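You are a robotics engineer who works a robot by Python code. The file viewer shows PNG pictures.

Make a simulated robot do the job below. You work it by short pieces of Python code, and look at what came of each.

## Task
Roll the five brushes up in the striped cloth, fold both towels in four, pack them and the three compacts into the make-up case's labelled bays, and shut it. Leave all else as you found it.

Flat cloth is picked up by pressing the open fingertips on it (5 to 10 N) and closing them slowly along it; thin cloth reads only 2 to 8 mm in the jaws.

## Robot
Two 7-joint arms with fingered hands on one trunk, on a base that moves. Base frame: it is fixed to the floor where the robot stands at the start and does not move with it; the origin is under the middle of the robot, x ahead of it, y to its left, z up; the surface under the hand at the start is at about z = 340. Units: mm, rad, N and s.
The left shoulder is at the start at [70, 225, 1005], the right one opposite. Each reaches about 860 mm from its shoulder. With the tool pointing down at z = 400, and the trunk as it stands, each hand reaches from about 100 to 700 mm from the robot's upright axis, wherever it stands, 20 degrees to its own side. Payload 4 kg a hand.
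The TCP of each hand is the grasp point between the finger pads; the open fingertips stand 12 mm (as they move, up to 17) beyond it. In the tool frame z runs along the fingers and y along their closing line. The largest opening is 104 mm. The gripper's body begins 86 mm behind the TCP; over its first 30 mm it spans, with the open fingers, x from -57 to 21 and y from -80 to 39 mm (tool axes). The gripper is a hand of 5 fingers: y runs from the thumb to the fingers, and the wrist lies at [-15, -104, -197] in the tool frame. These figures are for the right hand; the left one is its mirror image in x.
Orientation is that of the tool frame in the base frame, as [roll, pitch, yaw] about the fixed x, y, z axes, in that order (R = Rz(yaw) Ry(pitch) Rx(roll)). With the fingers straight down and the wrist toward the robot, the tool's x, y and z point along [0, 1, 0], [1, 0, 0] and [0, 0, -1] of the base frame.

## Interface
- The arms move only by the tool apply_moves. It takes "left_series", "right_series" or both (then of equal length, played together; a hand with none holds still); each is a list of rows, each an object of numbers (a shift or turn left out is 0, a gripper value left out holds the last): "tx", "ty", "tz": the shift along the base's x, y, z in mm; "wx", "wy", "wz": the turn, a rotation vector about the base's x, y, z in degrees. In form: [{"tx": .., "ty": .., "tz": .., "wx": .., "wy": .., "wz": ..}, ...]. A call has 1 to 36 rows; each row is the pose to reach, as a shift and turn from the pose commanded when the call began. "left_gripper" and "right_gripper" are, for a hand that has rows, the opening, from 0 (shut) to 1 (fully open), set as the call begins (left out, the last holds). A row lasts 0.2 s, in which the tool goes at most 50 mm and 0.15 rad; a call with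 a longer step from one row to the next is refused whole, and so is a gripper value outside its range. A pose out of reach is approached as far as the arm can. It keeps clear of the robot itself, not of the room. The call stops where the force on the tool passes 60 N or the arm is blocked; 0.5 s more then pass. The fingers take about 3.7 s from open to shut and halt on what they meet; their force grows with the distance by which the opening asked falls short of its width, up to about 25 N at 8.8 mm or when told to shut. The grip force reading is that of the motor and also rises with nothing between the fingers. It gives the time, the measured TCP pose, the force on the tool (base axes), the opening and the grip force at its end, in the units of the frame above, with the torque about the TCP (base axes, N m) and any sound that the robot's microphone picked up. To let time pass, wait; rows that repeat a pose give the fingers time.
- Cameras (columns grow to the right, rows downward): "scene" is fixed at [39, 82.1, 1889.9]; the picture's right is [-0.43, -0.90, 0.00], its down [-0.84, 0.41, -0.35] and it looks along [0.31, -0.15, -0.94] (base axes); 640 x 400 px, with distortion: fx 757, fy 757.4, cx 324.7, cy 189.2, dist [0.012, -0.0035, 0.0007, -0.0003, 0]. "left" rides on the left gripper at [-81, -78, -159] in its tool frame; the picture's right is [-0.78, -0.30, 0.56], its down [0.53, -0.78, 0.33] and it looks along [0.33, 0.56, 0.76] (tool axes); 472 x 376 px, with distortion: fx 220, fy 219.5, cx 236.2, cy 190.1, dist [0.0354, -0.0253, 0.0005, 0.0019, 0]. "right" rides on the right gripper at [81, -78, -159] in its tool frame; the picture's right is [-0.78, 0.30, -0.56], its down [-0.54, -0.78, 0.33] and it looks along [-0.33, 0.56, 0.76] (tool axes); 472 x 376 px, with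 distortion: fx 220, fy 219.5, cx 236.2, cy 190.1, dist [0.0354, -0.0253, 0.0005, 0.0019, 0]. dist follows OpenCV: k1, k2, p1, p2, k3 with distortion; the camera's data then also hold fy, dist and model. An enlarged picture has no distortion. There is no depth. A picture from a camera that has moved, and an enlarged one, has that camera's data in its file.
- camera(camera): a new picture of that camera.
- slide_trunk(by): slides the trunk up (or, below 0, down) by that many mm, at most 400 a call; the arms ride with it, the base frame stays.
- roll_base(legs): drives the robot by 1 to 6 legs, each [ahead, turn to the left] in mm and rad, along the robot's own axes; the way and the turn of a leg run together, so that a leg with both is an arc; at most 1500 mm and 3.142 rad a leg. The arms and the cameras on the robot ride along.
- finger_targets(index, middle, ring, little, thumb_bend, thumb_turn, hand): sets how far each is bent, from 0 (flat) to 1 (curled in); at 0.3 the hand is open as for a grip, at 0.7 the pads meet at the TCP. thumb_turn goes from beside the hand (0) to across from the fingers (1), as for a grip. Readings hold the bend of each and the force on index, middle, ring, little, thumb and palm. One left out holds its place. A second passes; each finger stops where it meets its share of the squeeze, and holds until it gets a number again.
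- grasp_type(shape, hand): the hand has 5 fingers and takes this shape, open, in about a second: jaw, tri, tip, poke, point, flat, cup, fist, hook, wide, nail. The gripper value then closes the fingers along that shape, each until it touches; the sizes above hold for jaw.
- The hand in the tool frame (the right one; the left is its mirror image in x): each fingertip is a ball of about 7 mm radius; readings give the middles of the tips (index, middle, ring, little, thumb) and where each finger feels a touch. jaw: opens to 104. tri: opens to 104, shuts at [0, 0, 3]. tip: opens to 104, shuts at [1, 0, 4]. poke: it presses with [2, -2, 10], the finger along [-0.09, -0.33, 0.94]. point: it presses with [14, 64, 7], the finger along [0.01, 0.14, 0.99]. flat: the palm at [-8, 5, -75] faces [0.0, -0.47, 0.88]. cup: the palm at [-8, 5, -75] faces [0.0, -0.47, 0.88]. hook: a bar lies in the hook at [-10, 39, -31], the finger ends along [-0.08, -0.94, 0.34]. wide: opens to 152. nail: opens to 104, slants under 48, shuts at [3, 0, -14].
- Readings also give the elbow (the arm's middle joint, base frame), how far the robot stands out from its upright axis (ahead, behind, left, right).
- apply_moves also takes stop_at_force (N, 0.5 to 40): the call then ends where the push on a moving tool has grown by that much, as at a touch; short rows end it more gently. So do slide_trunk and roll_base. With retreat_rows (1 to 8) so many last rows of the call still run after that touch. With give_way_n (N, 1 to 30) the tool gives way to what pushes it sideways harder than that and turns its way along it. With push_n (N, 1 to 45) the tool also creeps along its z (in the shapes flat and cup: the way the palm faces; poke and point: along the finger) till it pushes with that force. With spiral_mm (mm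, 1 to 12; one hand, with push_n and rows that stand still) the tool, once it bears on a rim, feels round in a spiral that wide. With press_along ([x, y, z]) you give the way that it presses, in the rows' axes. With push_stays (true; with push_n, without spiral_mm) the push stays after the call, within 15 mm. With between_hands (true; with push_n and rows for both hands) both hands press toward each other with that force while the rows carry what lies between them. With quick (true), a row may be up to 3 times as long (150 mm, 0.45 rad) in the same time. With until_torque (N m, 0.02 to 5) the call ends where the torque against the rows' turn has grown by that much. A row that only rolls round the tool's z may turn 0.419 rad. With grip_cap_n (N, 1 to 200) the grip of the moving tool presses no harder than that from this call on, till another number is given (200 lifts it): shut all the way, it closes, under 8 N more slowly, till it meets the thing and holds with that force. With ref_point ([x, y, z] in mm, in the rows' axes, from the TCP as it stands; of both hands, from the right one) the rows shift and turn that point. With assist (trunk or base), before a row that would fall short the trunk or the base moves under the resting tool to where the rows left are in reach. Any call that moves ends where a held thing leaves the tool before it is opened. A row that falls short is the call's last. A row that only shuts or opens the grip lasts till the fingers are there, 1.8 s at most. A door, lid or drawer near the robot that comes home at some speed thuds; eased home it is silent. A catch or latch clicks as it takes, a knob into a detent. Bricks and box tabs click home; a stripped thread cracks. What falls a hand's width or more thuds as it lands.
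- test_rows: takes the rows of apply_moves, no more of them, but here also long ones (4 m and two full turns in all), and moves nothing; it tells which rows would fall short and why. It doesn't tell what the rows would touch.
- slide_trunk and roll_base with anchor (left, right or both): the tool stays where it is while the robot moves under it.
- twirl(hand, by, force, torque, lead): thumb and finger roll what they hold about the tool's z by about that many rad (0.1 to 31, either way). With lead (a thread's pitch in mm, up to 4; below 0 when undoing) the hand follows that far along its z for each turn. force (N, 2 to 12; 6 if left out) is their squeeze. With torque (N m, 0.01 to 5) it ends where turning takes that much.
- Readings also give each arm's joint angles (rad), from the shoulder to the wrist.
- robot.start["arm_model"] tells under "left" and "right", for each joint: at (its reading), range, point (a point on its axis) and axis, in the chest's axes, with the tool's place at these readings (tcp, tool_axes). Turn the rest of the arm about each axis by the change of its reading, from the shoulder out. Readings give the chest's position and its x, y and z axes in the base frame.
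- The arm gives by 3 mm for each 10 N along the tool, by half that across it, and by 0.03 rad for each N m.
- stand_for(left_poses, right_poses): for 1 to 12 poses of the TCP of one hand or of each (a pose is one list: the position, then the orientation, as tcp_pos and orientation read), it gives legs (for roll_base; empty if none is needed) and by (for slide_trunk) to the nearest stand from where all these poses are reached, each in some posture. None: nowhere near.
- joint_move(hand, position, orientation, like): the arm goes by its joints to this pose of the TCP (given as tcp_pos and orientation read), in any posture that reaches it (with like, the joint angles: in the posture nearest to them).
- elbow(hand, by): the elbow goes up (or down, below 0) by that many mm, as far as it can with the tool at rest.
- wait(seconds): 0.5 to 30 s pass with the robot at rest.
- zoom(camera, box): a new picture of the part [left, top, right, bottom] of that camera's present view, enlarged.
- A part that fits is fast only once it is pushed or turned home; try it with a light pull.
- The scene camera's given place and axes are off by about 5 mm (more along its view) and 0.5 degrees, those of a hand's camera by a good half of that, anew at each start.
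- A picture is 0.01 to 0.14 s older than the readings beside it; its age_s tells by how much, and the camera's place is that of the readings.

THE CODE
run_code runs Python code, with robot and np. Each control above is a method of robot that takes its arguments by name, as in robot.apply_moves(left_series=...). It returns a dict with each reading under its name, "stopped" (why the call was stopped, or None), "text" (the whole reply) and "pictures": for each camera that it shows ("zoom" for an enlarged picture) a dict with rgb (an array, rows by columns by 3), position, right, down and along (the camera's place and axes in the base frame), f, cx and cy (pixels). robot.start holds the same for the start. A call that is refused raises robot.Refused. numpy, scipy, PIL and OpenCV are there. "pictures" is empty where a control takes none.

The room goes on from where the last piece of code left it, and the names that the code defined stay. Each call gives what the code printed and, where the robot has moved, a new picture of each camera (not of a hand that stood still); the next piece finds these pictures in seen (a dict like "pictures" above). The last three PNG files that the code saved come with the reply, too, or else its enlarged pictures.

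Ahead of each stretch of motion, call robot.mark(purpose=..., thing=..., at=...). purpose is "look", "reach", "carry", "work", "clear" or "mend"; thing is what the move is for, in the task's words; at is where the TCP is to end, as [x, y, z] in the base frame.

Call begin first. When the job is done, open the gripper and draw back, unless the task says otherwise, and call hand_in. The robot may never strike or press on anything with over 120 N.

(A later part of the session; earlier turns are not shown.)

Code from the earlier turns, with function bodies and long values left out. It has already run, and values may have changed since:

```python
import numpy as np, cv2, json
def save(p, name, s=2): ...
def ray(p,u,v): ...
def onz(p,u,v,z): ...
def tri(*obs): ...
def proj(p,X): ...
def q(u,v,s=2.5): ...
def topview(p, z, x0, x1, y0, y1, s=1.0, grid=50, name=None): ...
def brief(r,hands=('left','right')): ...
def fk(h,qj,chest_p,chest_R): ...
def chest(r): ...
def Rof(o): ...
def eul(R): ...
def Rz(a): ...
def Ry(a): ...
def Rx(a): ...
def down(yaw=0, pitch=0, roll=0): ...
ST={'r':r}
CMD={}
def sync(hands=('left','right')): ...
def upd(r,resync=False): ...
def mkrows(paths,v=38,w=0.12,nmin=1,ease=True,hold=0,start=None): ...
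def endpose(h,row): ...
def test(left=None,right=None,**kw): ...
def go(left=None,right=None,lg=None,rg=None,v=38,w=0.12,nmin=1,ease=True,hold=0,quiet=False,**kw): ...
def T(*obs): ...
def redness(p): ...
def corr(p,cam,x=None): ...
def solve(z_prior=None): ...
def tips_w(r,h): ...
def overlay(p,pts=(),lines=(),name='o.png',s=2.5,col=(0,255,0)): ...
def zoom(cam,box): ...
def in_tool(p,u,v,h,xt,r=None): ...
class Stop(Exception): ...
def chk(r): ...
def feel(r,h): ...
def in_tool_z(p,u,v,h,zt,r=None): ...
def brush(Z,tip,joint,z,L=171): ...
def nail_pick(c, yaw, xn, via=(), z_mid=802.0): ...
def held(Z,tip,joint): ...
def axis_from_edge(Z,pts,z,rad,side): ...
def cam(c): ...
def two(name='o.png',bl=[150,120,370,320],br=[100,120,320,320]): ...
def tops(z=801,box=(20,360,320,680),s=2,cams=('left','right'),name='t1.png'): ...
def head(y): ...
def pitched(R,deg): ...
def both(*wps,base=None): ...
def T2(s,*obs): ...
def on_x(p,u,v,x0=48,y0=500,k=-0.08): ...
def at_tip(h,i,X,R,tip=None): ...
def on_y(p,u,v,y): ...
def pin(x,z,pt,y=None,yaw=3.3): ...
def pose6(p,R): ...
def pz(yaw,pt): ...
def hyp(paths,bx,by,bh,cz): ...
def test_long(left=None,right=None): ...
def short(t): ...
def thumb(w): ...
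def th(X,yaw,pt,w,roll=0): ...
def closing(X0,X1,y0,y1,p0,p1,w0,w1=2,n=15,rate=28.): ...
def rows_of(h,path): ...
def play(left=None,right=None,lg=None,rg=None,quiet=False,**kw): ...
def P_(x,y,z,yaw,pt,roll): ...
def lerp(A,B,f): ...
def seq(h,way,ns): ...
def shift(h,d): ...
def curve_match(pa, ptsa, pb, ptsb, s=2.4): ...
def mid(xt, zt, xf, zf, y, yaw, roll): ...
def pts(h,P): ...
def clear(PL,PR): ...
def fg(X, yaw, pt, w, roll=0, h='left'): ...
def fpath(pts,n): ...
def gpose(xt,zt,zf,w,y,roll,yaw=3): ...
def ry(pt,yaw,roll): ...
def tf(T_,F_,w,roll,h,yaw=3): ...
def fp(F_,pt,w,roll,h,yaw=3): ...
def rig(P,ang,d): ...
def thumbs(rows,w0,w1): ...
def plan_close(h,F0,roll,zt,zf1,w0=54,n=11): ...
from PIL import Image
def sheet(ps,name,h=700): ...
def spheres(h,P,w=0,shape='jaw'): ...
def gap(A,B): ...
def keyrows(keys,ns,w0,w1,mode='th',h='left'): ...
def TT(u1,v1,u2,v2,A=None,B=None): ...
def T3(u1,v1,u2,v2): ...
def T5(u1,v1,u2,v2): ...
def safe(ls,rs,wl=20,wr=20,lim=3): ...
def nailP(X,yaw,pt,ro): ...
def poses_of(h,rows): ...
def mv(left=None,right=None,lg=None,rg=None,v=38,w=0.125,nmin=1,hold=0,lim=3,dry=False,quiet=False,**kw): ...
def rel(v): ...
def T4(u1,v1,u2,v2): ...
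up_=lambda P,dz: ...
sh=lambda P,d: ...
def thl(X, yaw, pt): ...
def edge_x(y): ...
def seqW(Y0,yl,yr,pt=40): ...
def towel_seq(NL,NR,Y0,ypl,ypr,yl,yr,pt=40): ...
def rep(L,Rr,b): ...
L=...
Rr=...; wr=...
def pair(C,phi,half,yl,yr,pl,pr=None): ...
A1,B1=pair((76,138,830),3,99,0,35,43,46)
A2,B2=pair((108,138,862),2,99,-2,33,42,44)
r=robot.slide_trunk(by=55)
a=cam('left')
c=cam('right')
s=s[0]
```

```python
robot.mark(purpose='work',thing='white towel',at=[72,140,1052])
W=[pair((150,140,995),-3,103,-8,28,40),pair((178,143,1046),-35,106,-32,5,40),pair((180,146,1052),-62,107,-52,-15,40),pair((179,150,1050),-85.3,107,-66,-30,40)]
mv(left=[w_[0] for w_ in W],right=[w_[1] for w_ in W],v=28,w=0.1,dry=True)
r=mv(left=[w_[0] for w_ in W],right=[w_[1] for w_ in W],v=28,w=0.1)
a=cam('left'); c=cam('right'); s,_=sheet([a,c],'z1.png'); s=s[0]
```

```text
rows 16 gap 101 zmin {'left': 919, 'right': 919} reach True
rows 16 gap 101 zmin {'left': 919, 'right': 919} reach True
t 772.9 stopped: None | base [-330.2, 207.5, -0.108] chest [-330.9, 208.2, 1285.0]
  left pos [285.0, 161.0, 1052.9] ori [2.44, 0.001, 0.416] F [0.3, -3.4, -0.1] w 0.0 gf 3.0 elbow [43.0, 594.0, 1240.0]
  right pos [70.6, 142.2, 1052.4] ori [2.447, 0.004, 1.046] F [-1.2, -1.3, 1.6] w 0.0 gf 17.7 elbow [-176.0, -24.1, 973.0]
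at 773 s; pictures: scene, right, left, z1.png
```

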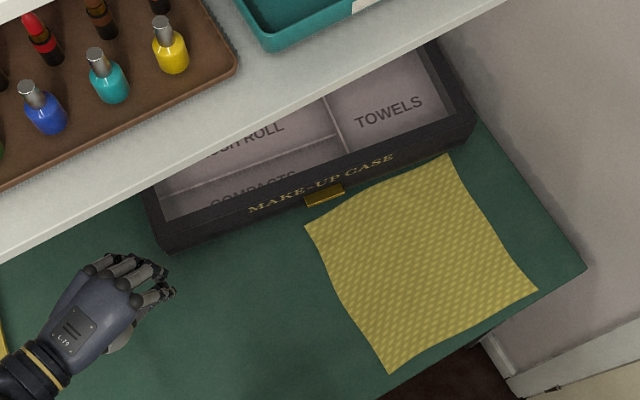

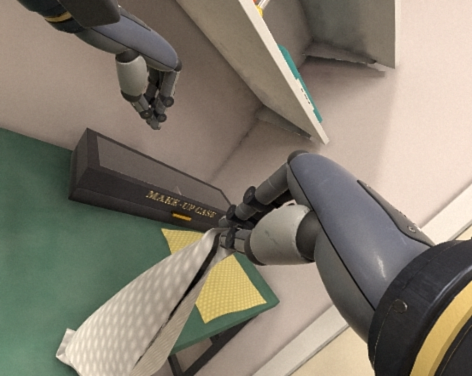

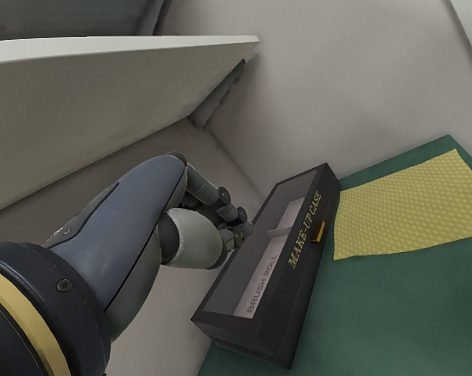

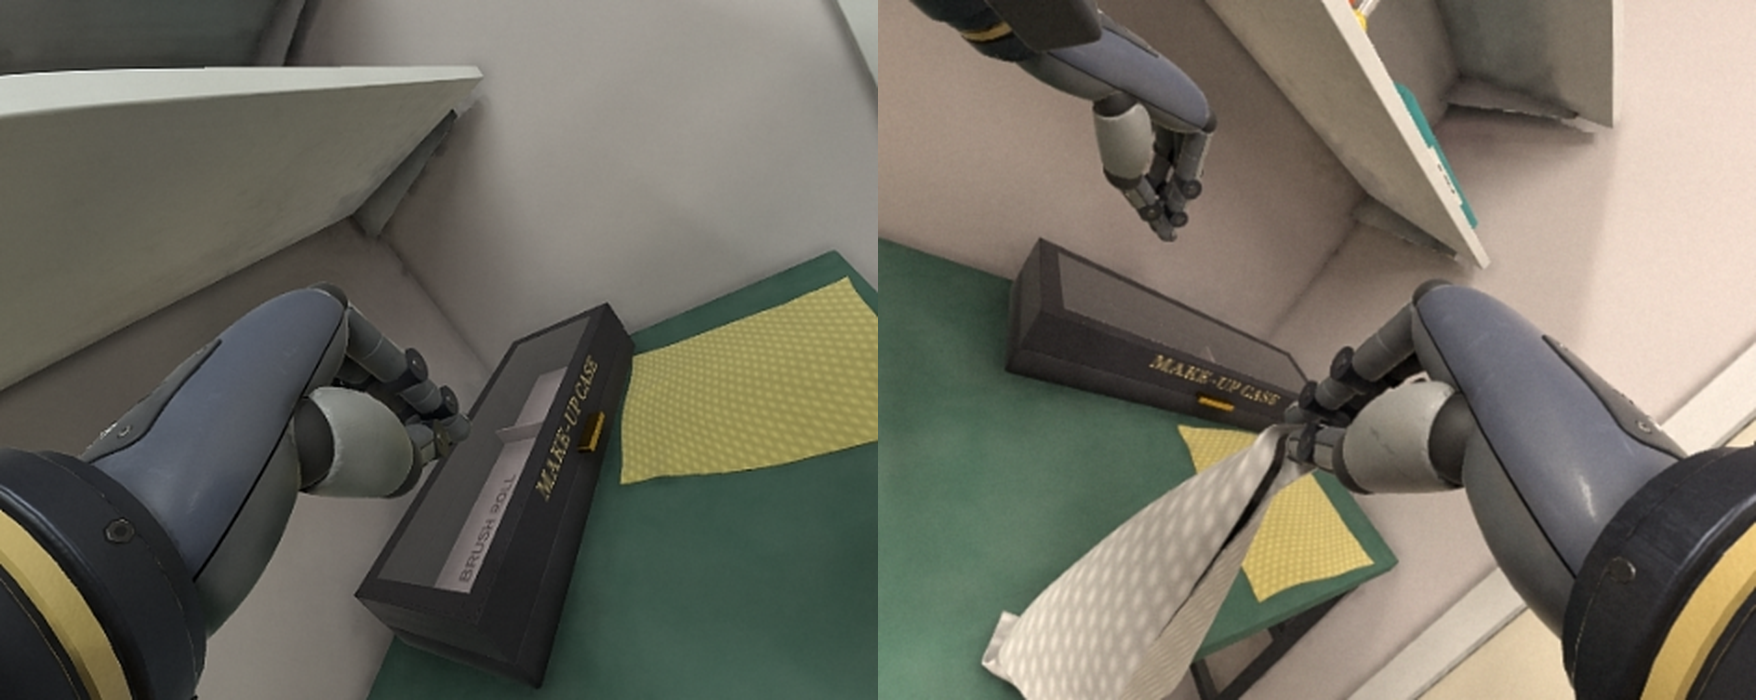

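```python
c=zoom('right',[30,200,270,376]); save(c,'z1.png',3)
c0=cam('right')
for uv in ((57,357),(68,330),(80,375),(160,368)): print(uv,onz(c0,*uv,802).round(0),onz(c0,*uv,830).round(0))
print(c0['position'])
```

```text
(57, 357) [113. 179. 802.] [100. 189. 830.]
(68, 330) [142. 167. 802.] [127. 178. 830.]
(80, 375) [ 88. 157. 802.] [ 78. 169. 830.]
(160, 368) [ 68.  59. 802.] [ 60.  79. 830.]
[ -29.7  292.6 1122.6]
at 776 s; pictures: z1.png
```

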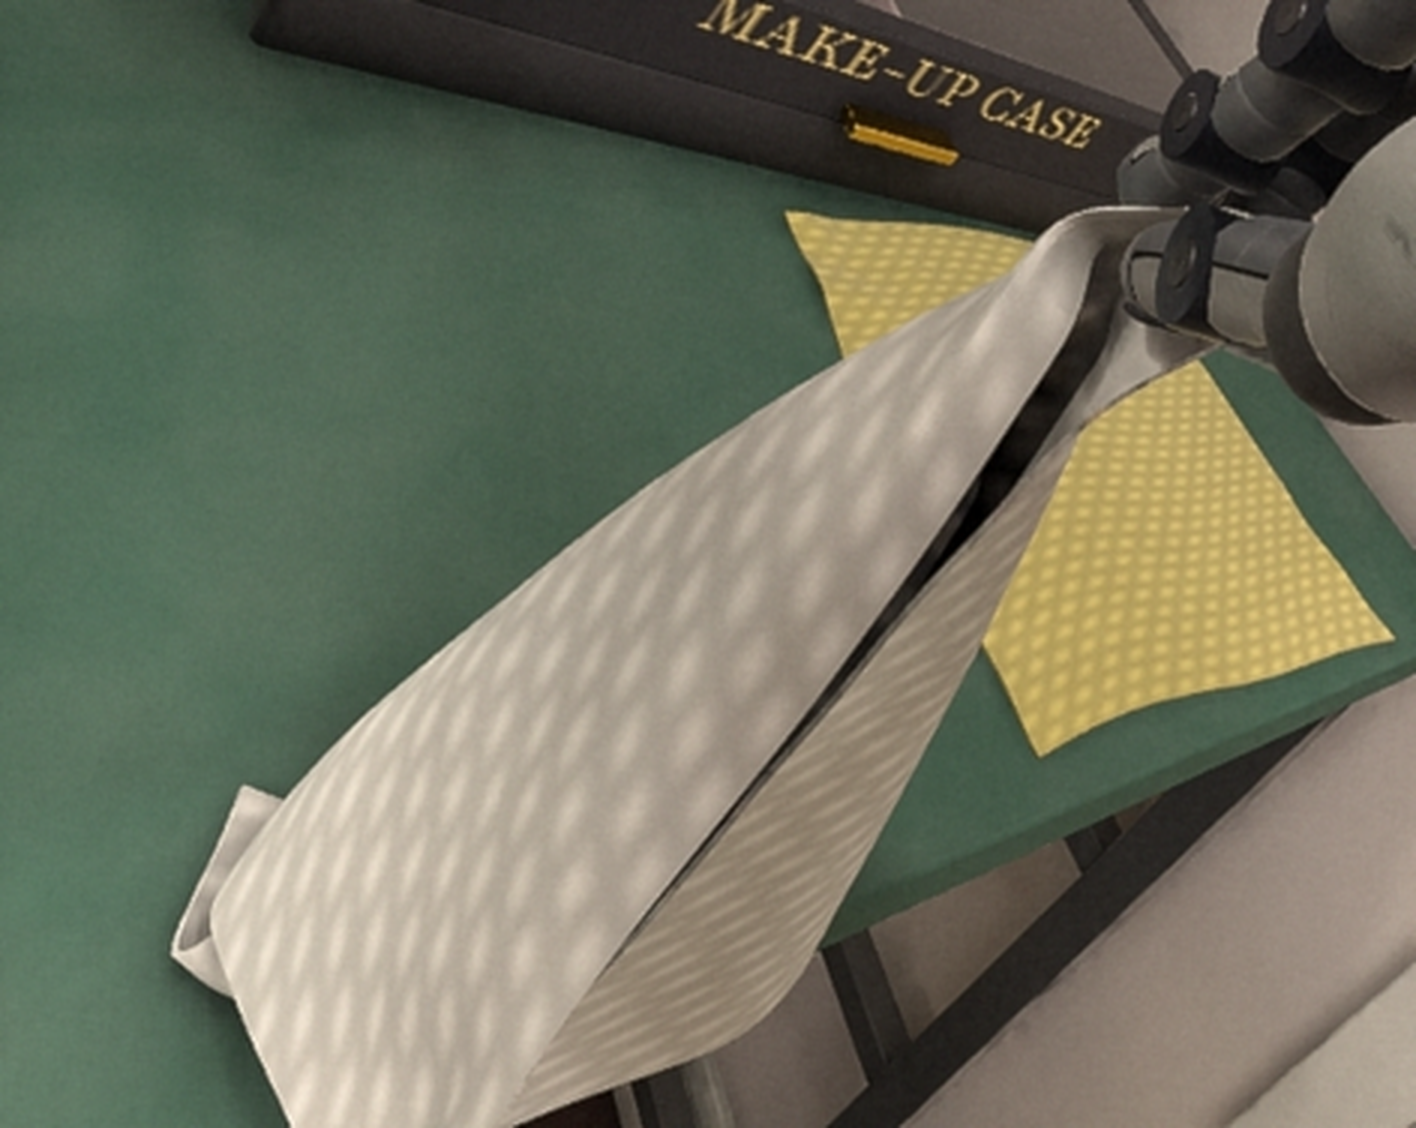

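```python
robot.mark(purpose='mend',thing='white towel',at=[20,255,860])
r=mv(left=[P_(190,270,990,-55,42,0),P_(20,255,860,-45,40,0)],lg=34/104,v=38,w=0.12)
a=cam('left'); c=cam('right'); s,_=sheet([a,c],'z1.png'); s=s[0]
```

```text
rows 12 gap 61 zmin {'left': 835} reach True
t 779.6 stopped: None | base [-330.2, 207.5, -0.108] chest [-330.7, 208.3, 1285.0]
  left pos [20.2, 255.5, 859.7] ori [2.445, -0.003, 0.782] F [0.7, -5.9, 1.1] w 33.4 gf 0.2 elbow [-328.0, 619.0, 1034.0]
at 780 s; pictures: scene, left, z1.png
```

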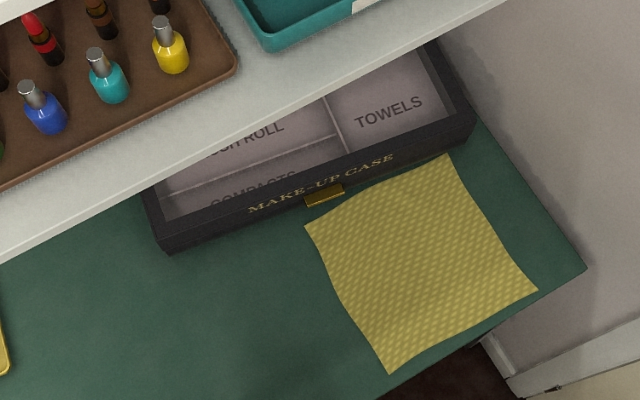

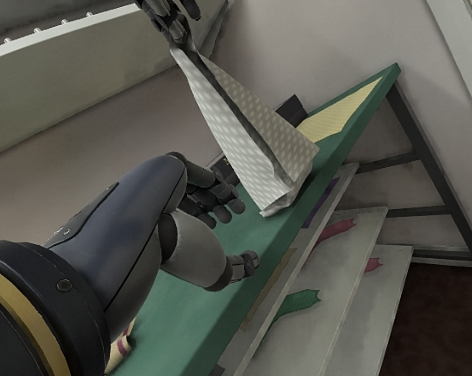

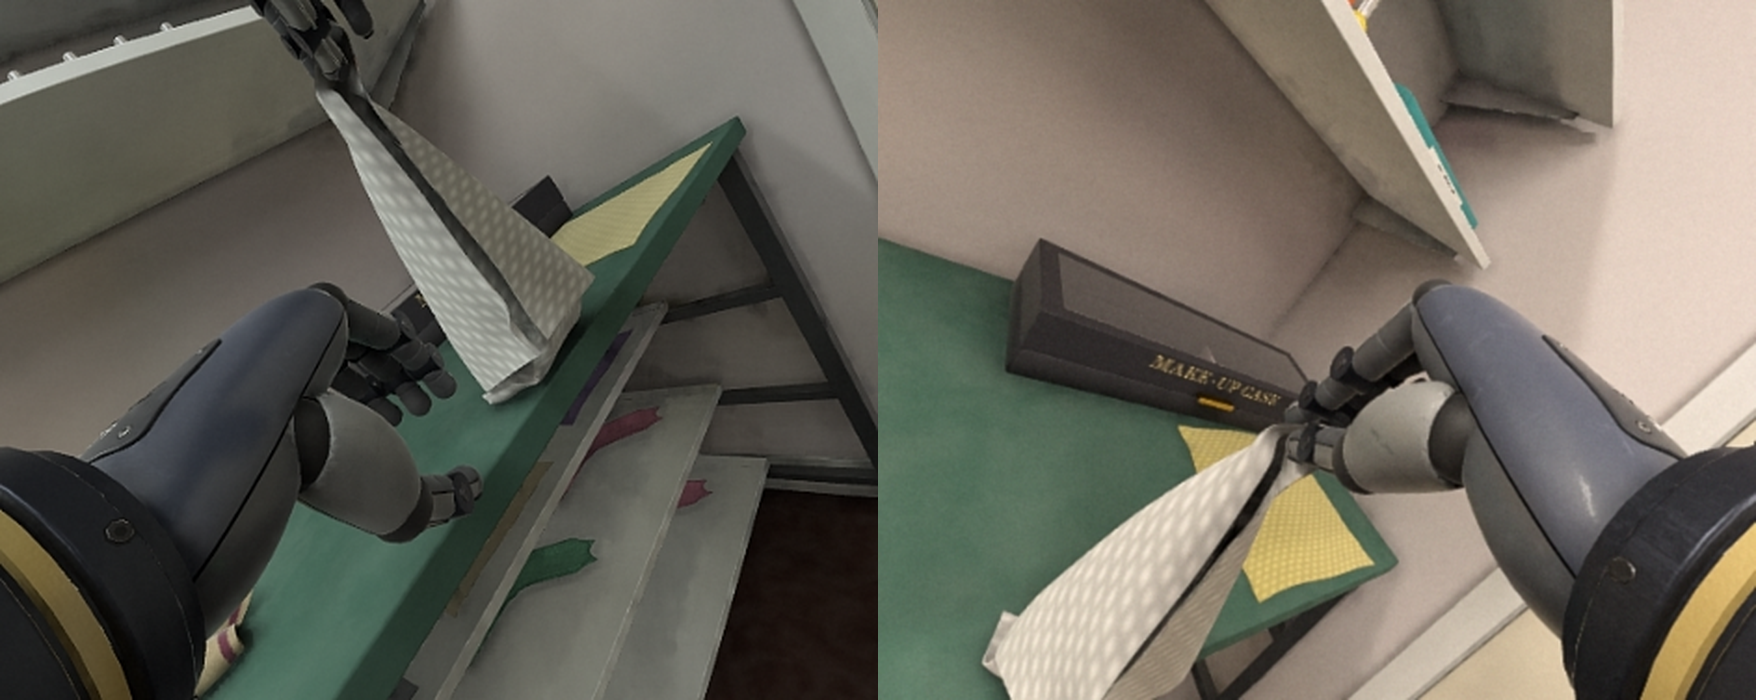

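```python
a=zoom('left',[225,115,345,225]); c=zoom('right',[40,290,190,376]); s,_=sheet([a,c],'z1.png'); s=s[0]; print(a['position'])
```

```text
[-155.2  312.3  932.8]
at 780 s; pictures: z1.png
```

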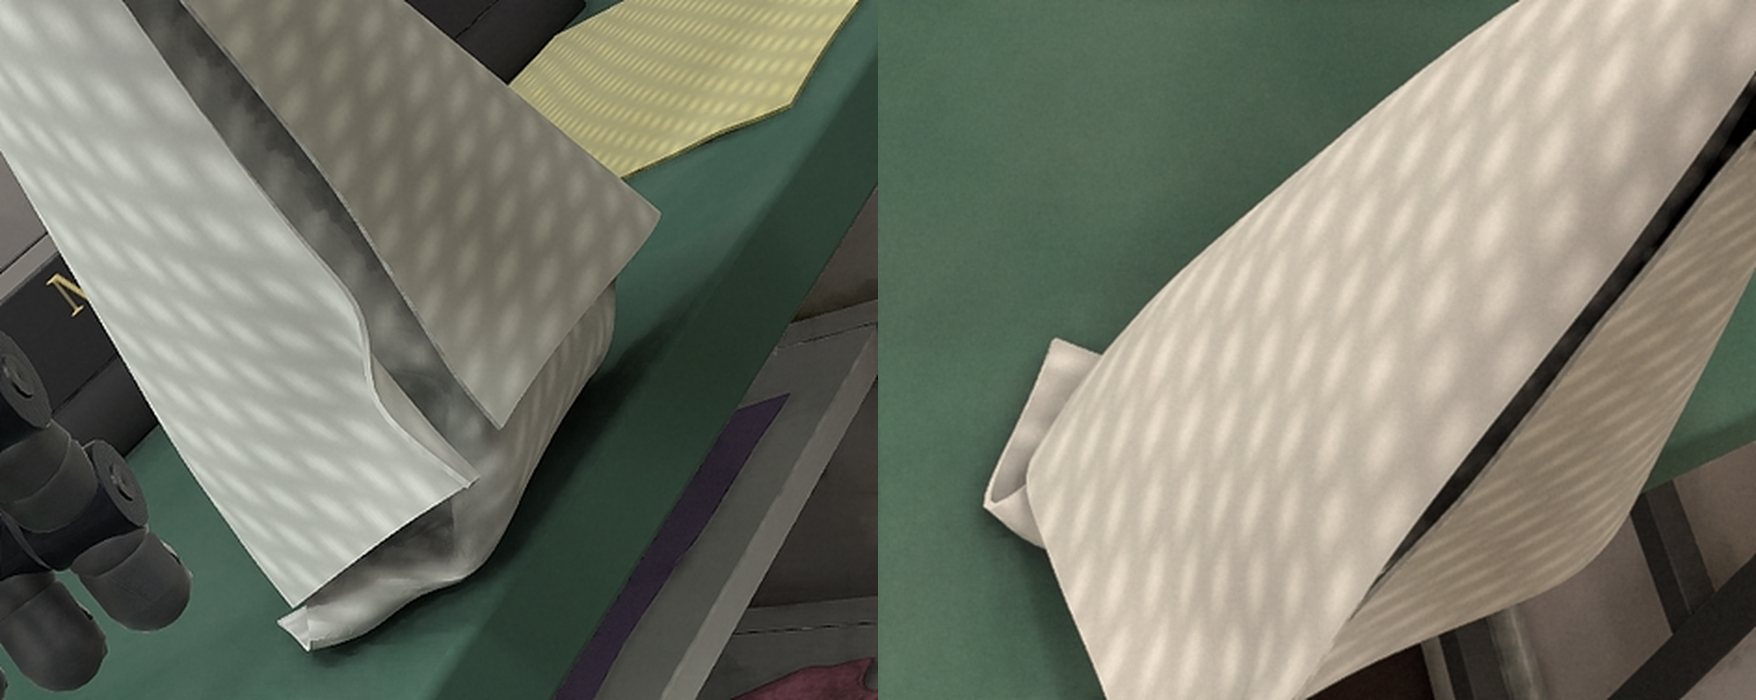

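```python
G=tips_w(ST['r'],'right')[[0,1,4]].mean(0); print(G)
print('fold',T4(295,605,1028,478), 'tip',T4(278,621,1055,340),'b',T4(310,651,985,506))
for nm,uv in dict(Lc=(472,483),Rc=(501,428),bend=(360,310),Rf=(660,213),mid=(383,543)).items():
    o,d=ray(a,*q(*uv,s))
    print(nm,[((o+d*t).round(0).tolist(),round(np.linalg.norm(o+d*t-G))) for t in (250,270,290,310,330)])
# match the left flap's free edge between both views
for uv in ((1500,470),(1400,575),(1320,670),(1600,330)):
    o2,d2=ray(c,*q(uv[0]-878,uv[1],s)); best=[]
    E=np.array([(125,0),(200,110),(280,215),(340,280),(362,330),(372,385),(420,435),(472,483)],float)
    for k in range(len(E)-1):
        for f in np.linspace(0,1,20):
            u,v=E[k]*(1-f)+E[k+1]*f; X,e=T3(u,v,*uv); best.append((e[0],X.round(0),(round(u),round(v))))
    print(uv,min(best,key=lambda t:t[0]))
```

```text
[  72.9  139.9 1050. ]
fold (array([110.4, 176.8, 815.8]), [0.7, 0.7]) tip (array([143.7, 166.4, 801.8]), [0.7, 0.7]) b (array([112.2, 180. , 804.8]), [0.3, 0.3])
Lc [([32.0, 175.0, 840.0], 217), ([47.0, 164.0, 833.0], 220), ([62.0, 153.0, 825.0], 225), ([77.0, 142.0, 818.0], 232), ([92.0, 131.0, 810.0], 241)]
Rc [([27.0, 166.0, 845.0], 212), ([42.0, 154.0, 838.0], 215), ([57.0, 143.0, 830.0], 220), ([71.0, 131.0, 823.0], 227), ([86.0, 119.0, 816.0], 235)]
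bend [([39.0, 166.0, 874.0], 181), ([55.0, 155.0, 869.0], 182), ([70.0, 143.0, 865.0], 185), ([86.0, 131.0, 860.0], 191), ([101.0, 120.0, 855.0], 198)]
Rf [([3.0, 133.0, 859.0], 203), ([16.0, 119.0, 853.0], 206), ([28.0, 105.0, 847.0], 211), ([41.0, 90.0, 841.0], 217), ([54.0, 76.0, 835.0], 225)]
mid [([42.0, 190.0, 841.0], 217), ([58.0, 180.0, 833.0], 221), ([74.0, 170.0, 826.0], 226), ([90.0, 160.0, 819.0], 233), ([106.0, 151.0, 811.0], 241)]
(1500, 470) (0.1, array([ 43., 164., 934.]), (145, 29))
(1400, 575) (0.0, array([ 44., 165., 906.]), (242, 165))
(1320, 670) (0.0, array([ 44., 163., 878.]), (343, 288))
(1600, 330) (2.6, array([ 57., 150., 941.]), (125, 0))
at 780 s; pictures: none, as the robot has not moved
```

```python
robot.mark(purpose='mend',thing='white towel',at=[15,186,864])
pre=th((8,165,864),65,0,30,-68); print(pre[0],pre[1].round(2))
mid=lerp(CMD['left'],pre,0.55); mid=(np.array([0,225,870.]),mid[1])
tgt=th((62,157,847),65,0,30,-68)
mv(left=[mid,pre,tgt],dry=True)
r=mv(left=[mid,pre],lg=30/104,v=25,w=0.135)
print(r['left_joint angles'])
a0=a
a=cam('left'); a2=zoom('left',[150,110,330,290]); s,_=sheet([a,a2],'z1.png'); s=s[0]
```

```text
[ 15.1 186.8 865.1] [[-0.3  0.4  0.8]
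 [ 0.2  0.9 -0.4]
 [-0.9  0.  -0.4]]
rows 20 gap 69 zmin {'left': 806} reach True
rows 16 gap 74 zmin {'left': 823} reach True
t 785.7 stopped: None | base [-330.2, 207.5, -0.108] chest [-331.0, 208.0, 1285.1]
  left pos [14.9, 186.9, 865.6] ori [-3.137, 1.187, 2.706] F [1.7, -5.0, -0.2] w 30.1 gf 0.0 elbow [-350.0, 440.0, 975.0]
[-0.389, 0.059, -0.934, 1.754, 1.583, 1.269, -0.229]
at 786 s; pictures: scene, left, z1.png
```

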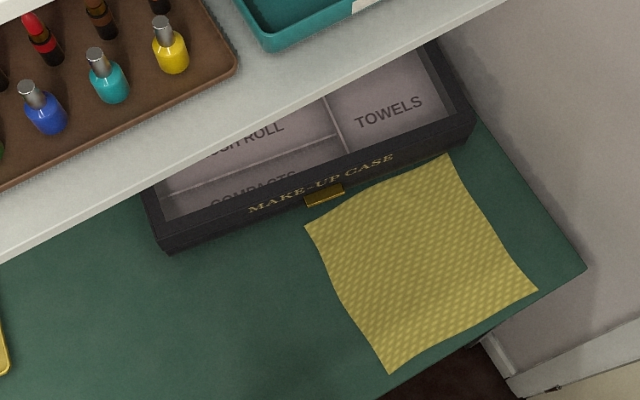

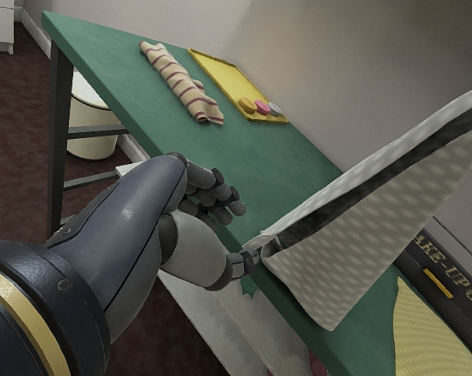

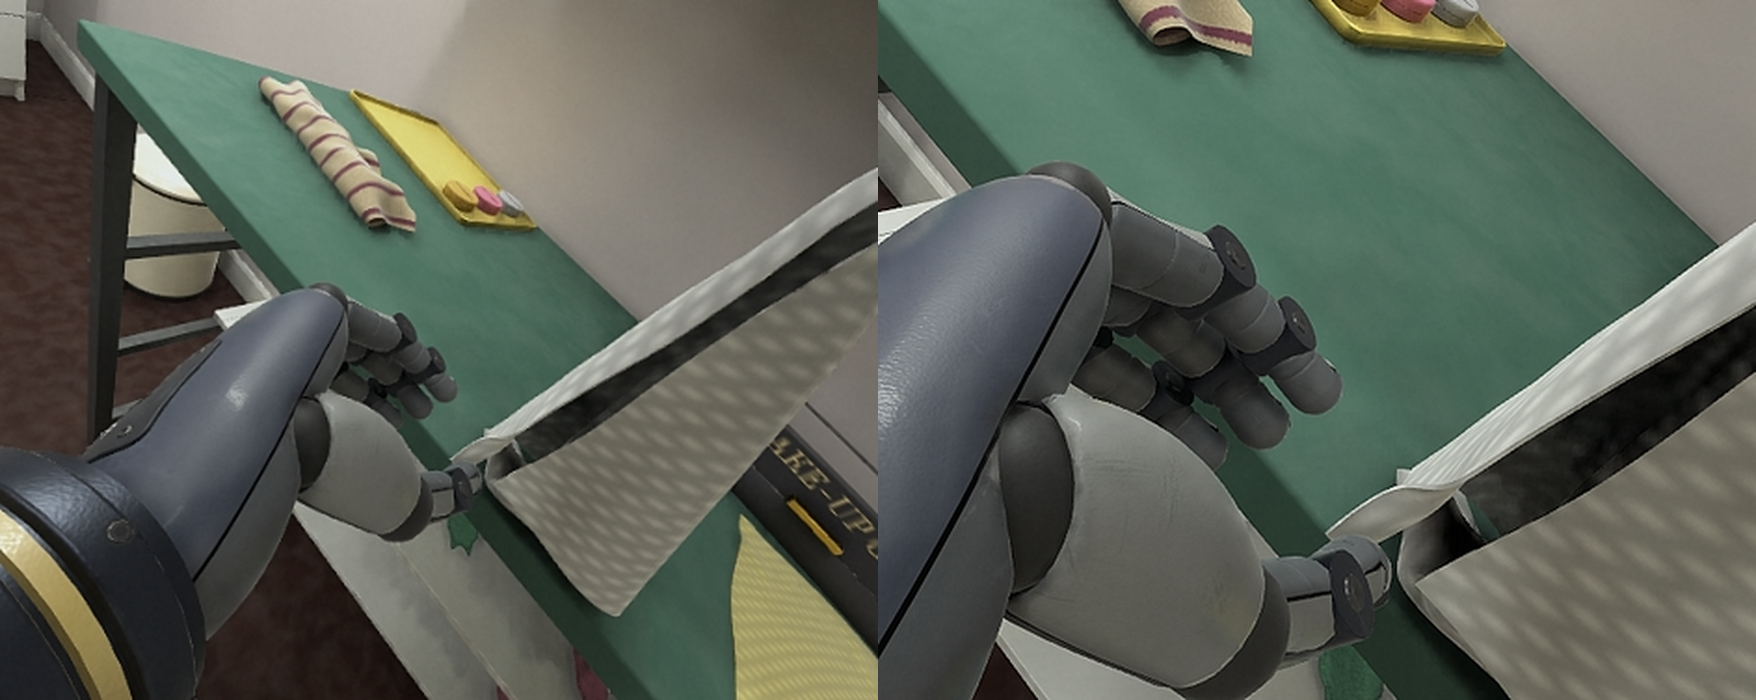

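```python
for nm,(p1,p2) in dict(Lc=((472,483),(1328,530)),Rc=((501,428),(1421,582)),bend=((360,310),(1455,491)),bend2=((373,385),(1400,487))).items():
    print(nm,T2(s,(a0,*p1),(a2,p2[0]-878,p2[1])))
print(T2(s,(a0,660,213),(a,618,614)))
```

```text
Lc (array([ 33.5, 174.8, 840.6]), [1.5, 1.5])
Rc (array([ 52.7, 148.7, 835.3]), [3.1, 3.1])
bend (array([ 44.6, 162.7, 873. ]), [0.7, 0.7])
bend2 (array([ 42.3, 171.9, 862.3]), [0.6, 0.6])
(array([ 75.3,  54. , 827.2]), [2.1, 2.1])
at 786 s; pictures: none, as the robot has not moved
```

```python
robot.mark(purpose='mend',thing='white towel',at=[62,174,850])
L,_=keyrows([((8,165,864),65,0,-68),((26,164,855),65,0,-68),((57,165,850),68,0,-68)],[2,3],30,30,'th','left')
r=play(left=L,quiet=True)
a=zoom('left',[150,130,330,310])
L,_=keyrows([((57,165,850),68,0,-68),((58,167,850),70,0,-68),((58,167,850),70,0,-68)],[5,3],30,0,'th','left')
save(a,'z2.png',1.5)
print(tips_w(r,'left').round(1), r['left_contact_force'])
```

```text
[[ 78.1 205.5 855.7]
 [ 71.5 208.7 840.2]
 [ 62.8 212.3 826. ]
 [ 48.1 221.  816. ]
 [ 57.4 165.7 849.9]] [1.9, -6.2, 0.9]
at 787 s; pictures: scene, left, z2.png
```

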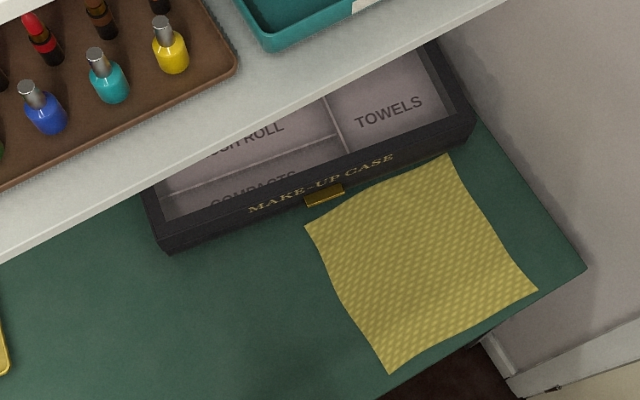

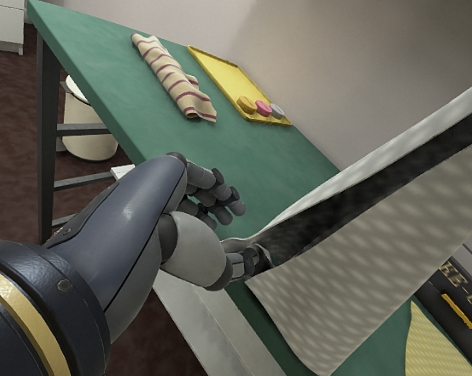

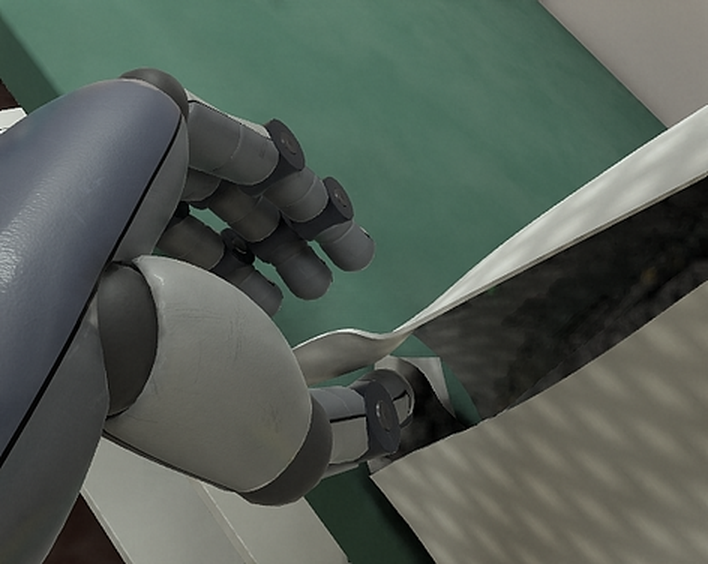

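```python
L,_=keyrows([((57,165,850),68,0,-68),((57,168,850),70,0,-68),((57,168,850),70,0,-68)],[5,3],30,0,'th','left')
r=play(left=L,lg=0,grip_cap_n=18)
print(tips_w(r,'left').round(1), r['left_bend'])
a=zoom('left',[170,150,330,310]); c=zoom('right',[30,200,270,376]); sheet([a,c],'z1.png')
```

```text
t 789.8 stopped: None | base [-330.2, 207.5, -0.108] chest [-331.0, 208.1, 1284.7]
  left pos [57.3, 176.0, 851.2] ori [-3.137, 1.19, 2.795] F [2.2, -4.8, -0.8] w 0.0 gf 18.0 elbow [-306.0, 410.0, 962.0]
[[ 65.8 177.7 854.5]
 [ 56.7 176.3 840.2]
 [ 48.9 179.1 824.6]
 [ 32.4 185.7 816.8]
 [ 58.5 167.9 849.4]] [0.69, 0.71, 0.72, 0.72, 0.7, 1.0]
at 790 s; pictures: scene, left, z1.png
```

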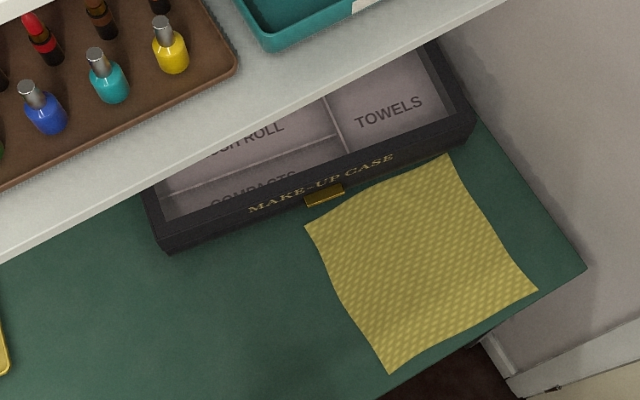

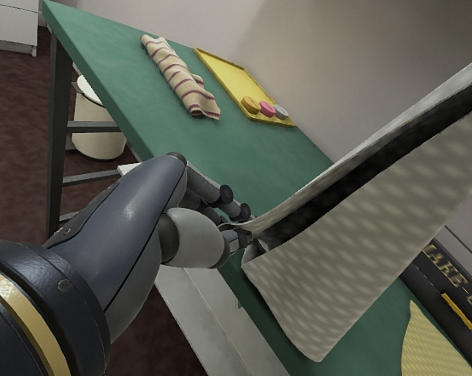

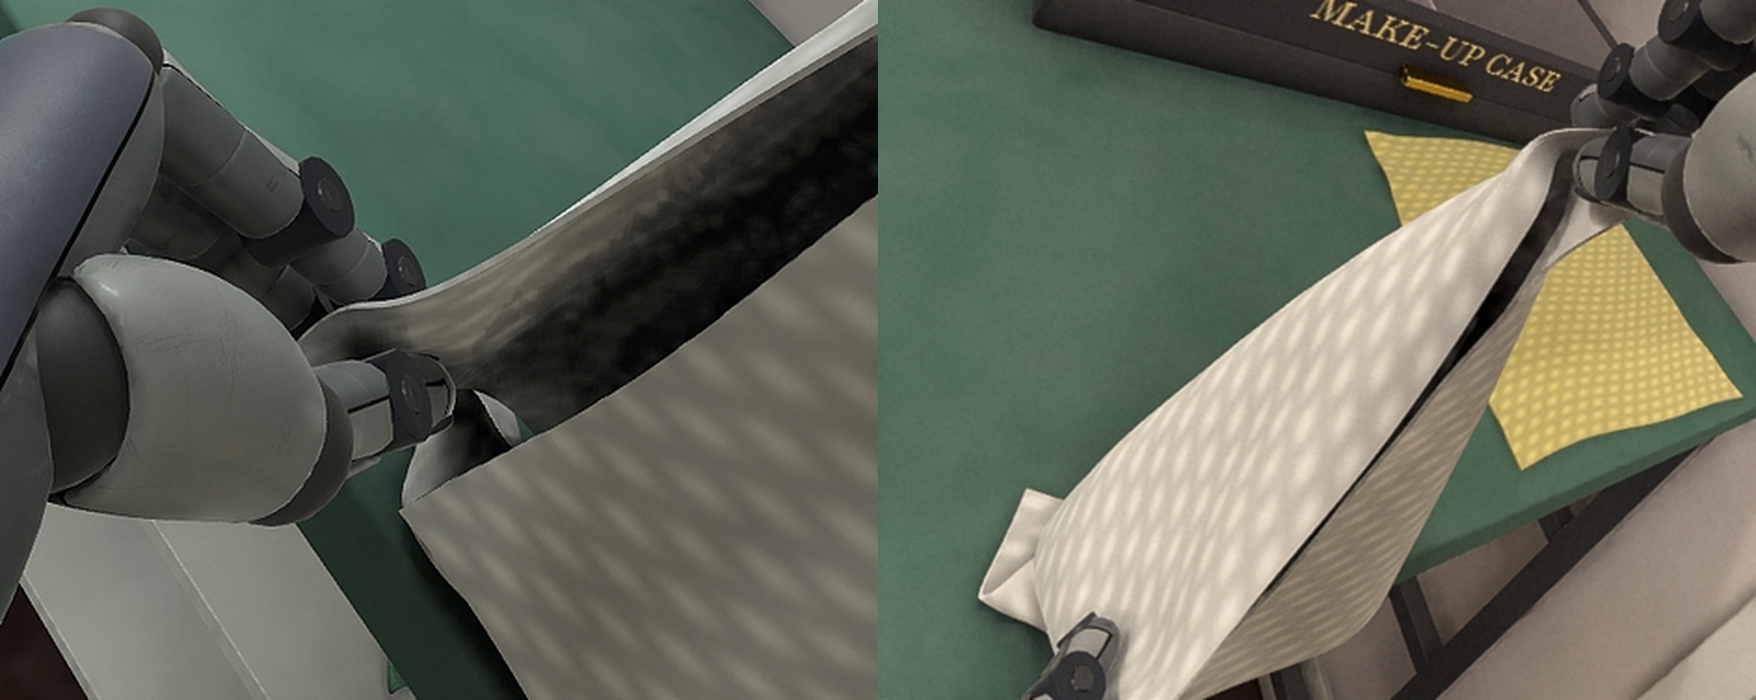

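```python
robot.mark(purpose='mend',thing='white towel',at=[280,158,1055])
Gr=[np.array(p,float) for p in ((76,140,1050),(80,141,1050),(84,142,1051),(86,142,1052))]
dirs=[(0.02,0.48,-0.88),(0.33,0.74,-0.58),(0.76,0.61,-0.22),(0.997,0.08,0)]
Rl0=CMD['left'][1]; RlF=down(-66,40,0); RlM=down(-25,48,-12)
Rs_=[lerp((np.zeros(3),Rl0),(np.zeros(3),RlM),0.45)[1],RlM,down(-50,43,0),RlF]
Lw=[];Rw=[]
for g,d,R_ in zip(Gr,dirs,Rs_):
    d=np.array(d)/np.linalg.norm(d); X=g+196*d
    Lw.append((X-R_@np.array([0,0,3.]),R_)); Rw.append(thl(g,-30,40))
rows=mkrows({'left':Lw,'right':Rw},v=30,w=0.125)
print([round(np.linalg.norm(A[0]+A[1]@[0,-3,3]-B[0]-B[1]@[0,-3,3])) for A,B in zip(poses_of('left',rows),poses_of('right',rows))])
print(mv(left=Lw,right=Rw,v=30,w=0.125,dry=True))
```

```text
[200, 199, 197, 196, 195, 194, 194, 194, 195, 197, 197, 197, 195, 192, 191, 194, 197, 197, 196, 195, 196, 197]
rows 22 gap 49 zmin {'left': 811, 'right': 1038} reach True
[72, 75, 77, 80, 81, 80, 80, 81, 82, 83, 84, 84, 72, 58, 49, 50, 59, 69, 80, 93, 103, 99]
at 790 s; pictures: scene
```

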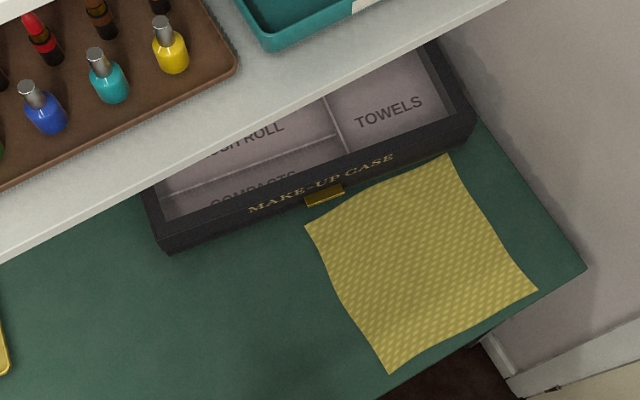

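```python
r=mv(left=Lw,right=Rw,v=30,w=0.125)
a=cam('left'); c=cam('right'); s,_=sheet([a,c],'z1.png'); s=s[0]
```

```text
rows 22 gap 49 zmin {'left': 811, 'right': 1038} reach True
t 795.8 stopped: None | base [-330.2, 207.5, -0.108] chest [-331.0, 208.3, 1285.4]
  left pos [281.2, 160.0, 1054.7] ori [2.442, 0.001, 0.419] F [0.8, -3.4, -0.4] w 0.0 gf 18.0 elbow [27.0, 600.0, 1192.0]
  right pos [84.3, 143.0, 1054.4] ori [2.445, 0.003, 1.047] F [-1.2, -0.4, 0.7] w 0.0 gf 17.9 elbow [-201.0, -5.0, 966.0]
at 796 s; pictures: scene, right, left, z1.png
```

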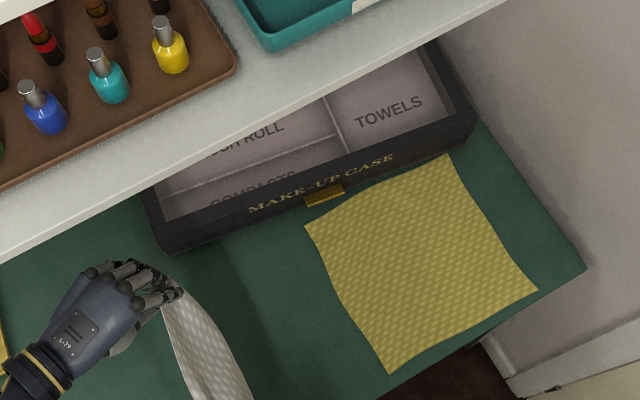

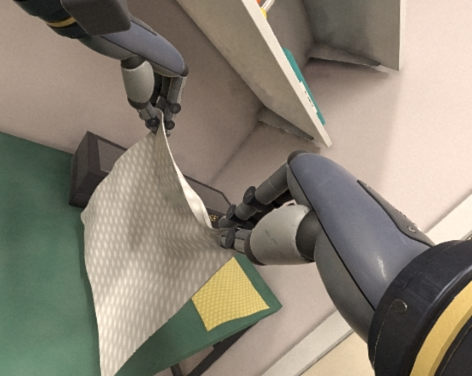

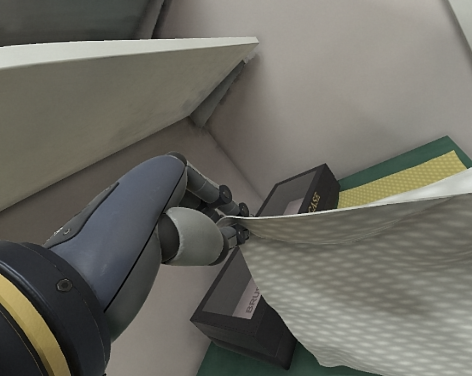

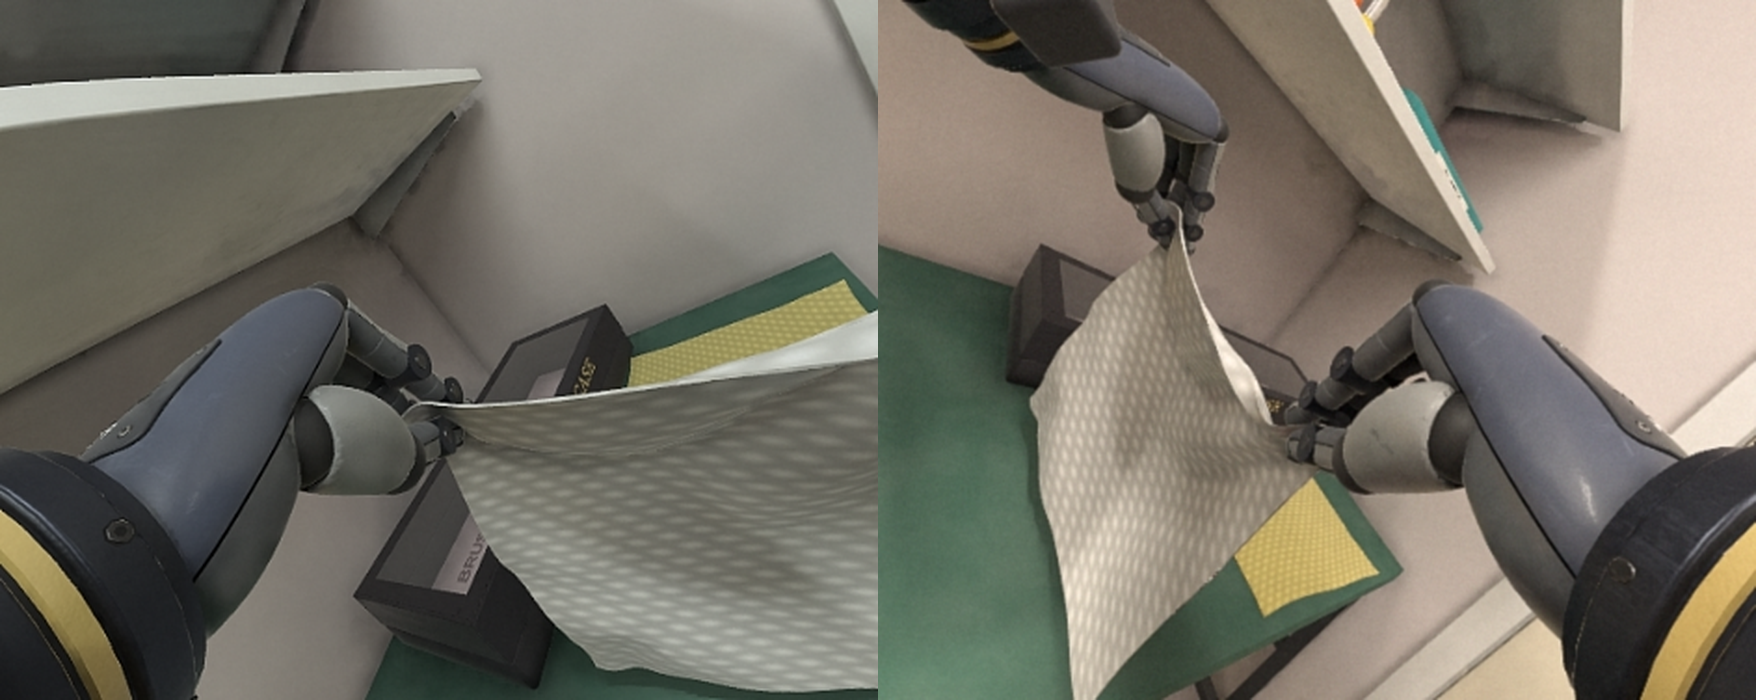

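```python
print(T4(600,668,1031,405))
for uv in ((1040,480),(1055,560),(1070,640),(1078,698)):
    o,d=ray(c,*q(uv[0]-878,uv[1],s)); print([(o+d*(z-o[2])/d[2]).round(0).tolist() for z in (815,830)])
for uv in ((640,668),(700,685),(780,692),(870,690)):
    o,d=ray(a,*q(uv[0],uv[1],s)); print([(o+d*(z-o[2])/d[2]).round(0).tolist() for z in (815,830)])
```

```text
(array([323.4, 156.5, 842.3]), [1.7, 1.7])
[[261.0, 144.0, 815.0], [247.0, 151.0, 830.0]]
[[185.0, 138.0, 815.0], [175.0, 146.0, 830.0]]
[[126.0, 135.0, 815.0], [119.0, 142.0, 830.0]]
[[91.0, 135.0, 815.0], [85.0, 142.0, 830.0]]
[[312.0, 138.0, 815.0], [304.0, 145.0, 830.0]]
[[274.0, 142.0, 815.0], [267.0, 148.0, 830.0]]
[[232.0, 139.0, 815.0], [227.0, 145.0, 830.0]]
[[190.0, 133.0, 815.0], [188.0, 140.0, 830.0]]
at 796 s; pictures: none, as the robot has not moved
```

```python
robot.mark(purpose='work',thing='white towel',at=[67,98,840])
fw=np.array([0.082,-0.997,0]); C0=np.array([161.5,150,0.])
def lay(d,z,dx=0): return pair(C0+fw*d+np.array([dx,0,z]),-85.3,99,-66,-30,40)
W=[lay(4,1038,6),lay(19,1017),lay(75,968),lay(137,906),lay(116,893),lay(78,872),lay(50,840)]
r=mv(left=[w_[0] for w_ in W],right=[w_[1] for w_ in W],v=24,w=0.1)
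a=cam('left'); c=cam('right'); s,_=sheet([a,c],'z1.png'); s=s[0]
Image.fromarray(np.hstack([topview(p,802,20,380,-60,260,1.8) for p in (cam('scene'),a,c)])).save('t1.png')
```

```text
rows 15 gap 100 zmin {'left': 828, 'right': 828} reach True
t 799.6 stopped: None | base [-330.2, 207.5, -0.108] chest [-330.9, 208.1, 1284.9]
  left pos [263.7, 109.9, 842.0] ori [2.442, 0.003, 0.418] F [1.4, -4.2, 0.3] w 0.0 gf 17.8 elbow [-40.0, 484.0, 1027.0]
  right pos [65.0, 93.3, 843.0] ori [2.445, 0.004, 1.046] F [-1.7, -1.8, 3.8] w 0.0 gf 18.5 elbow [-286.0, -77.0, 959.0]
at 800 s; pictures: scene, right, left, z1.png, t1.png
```

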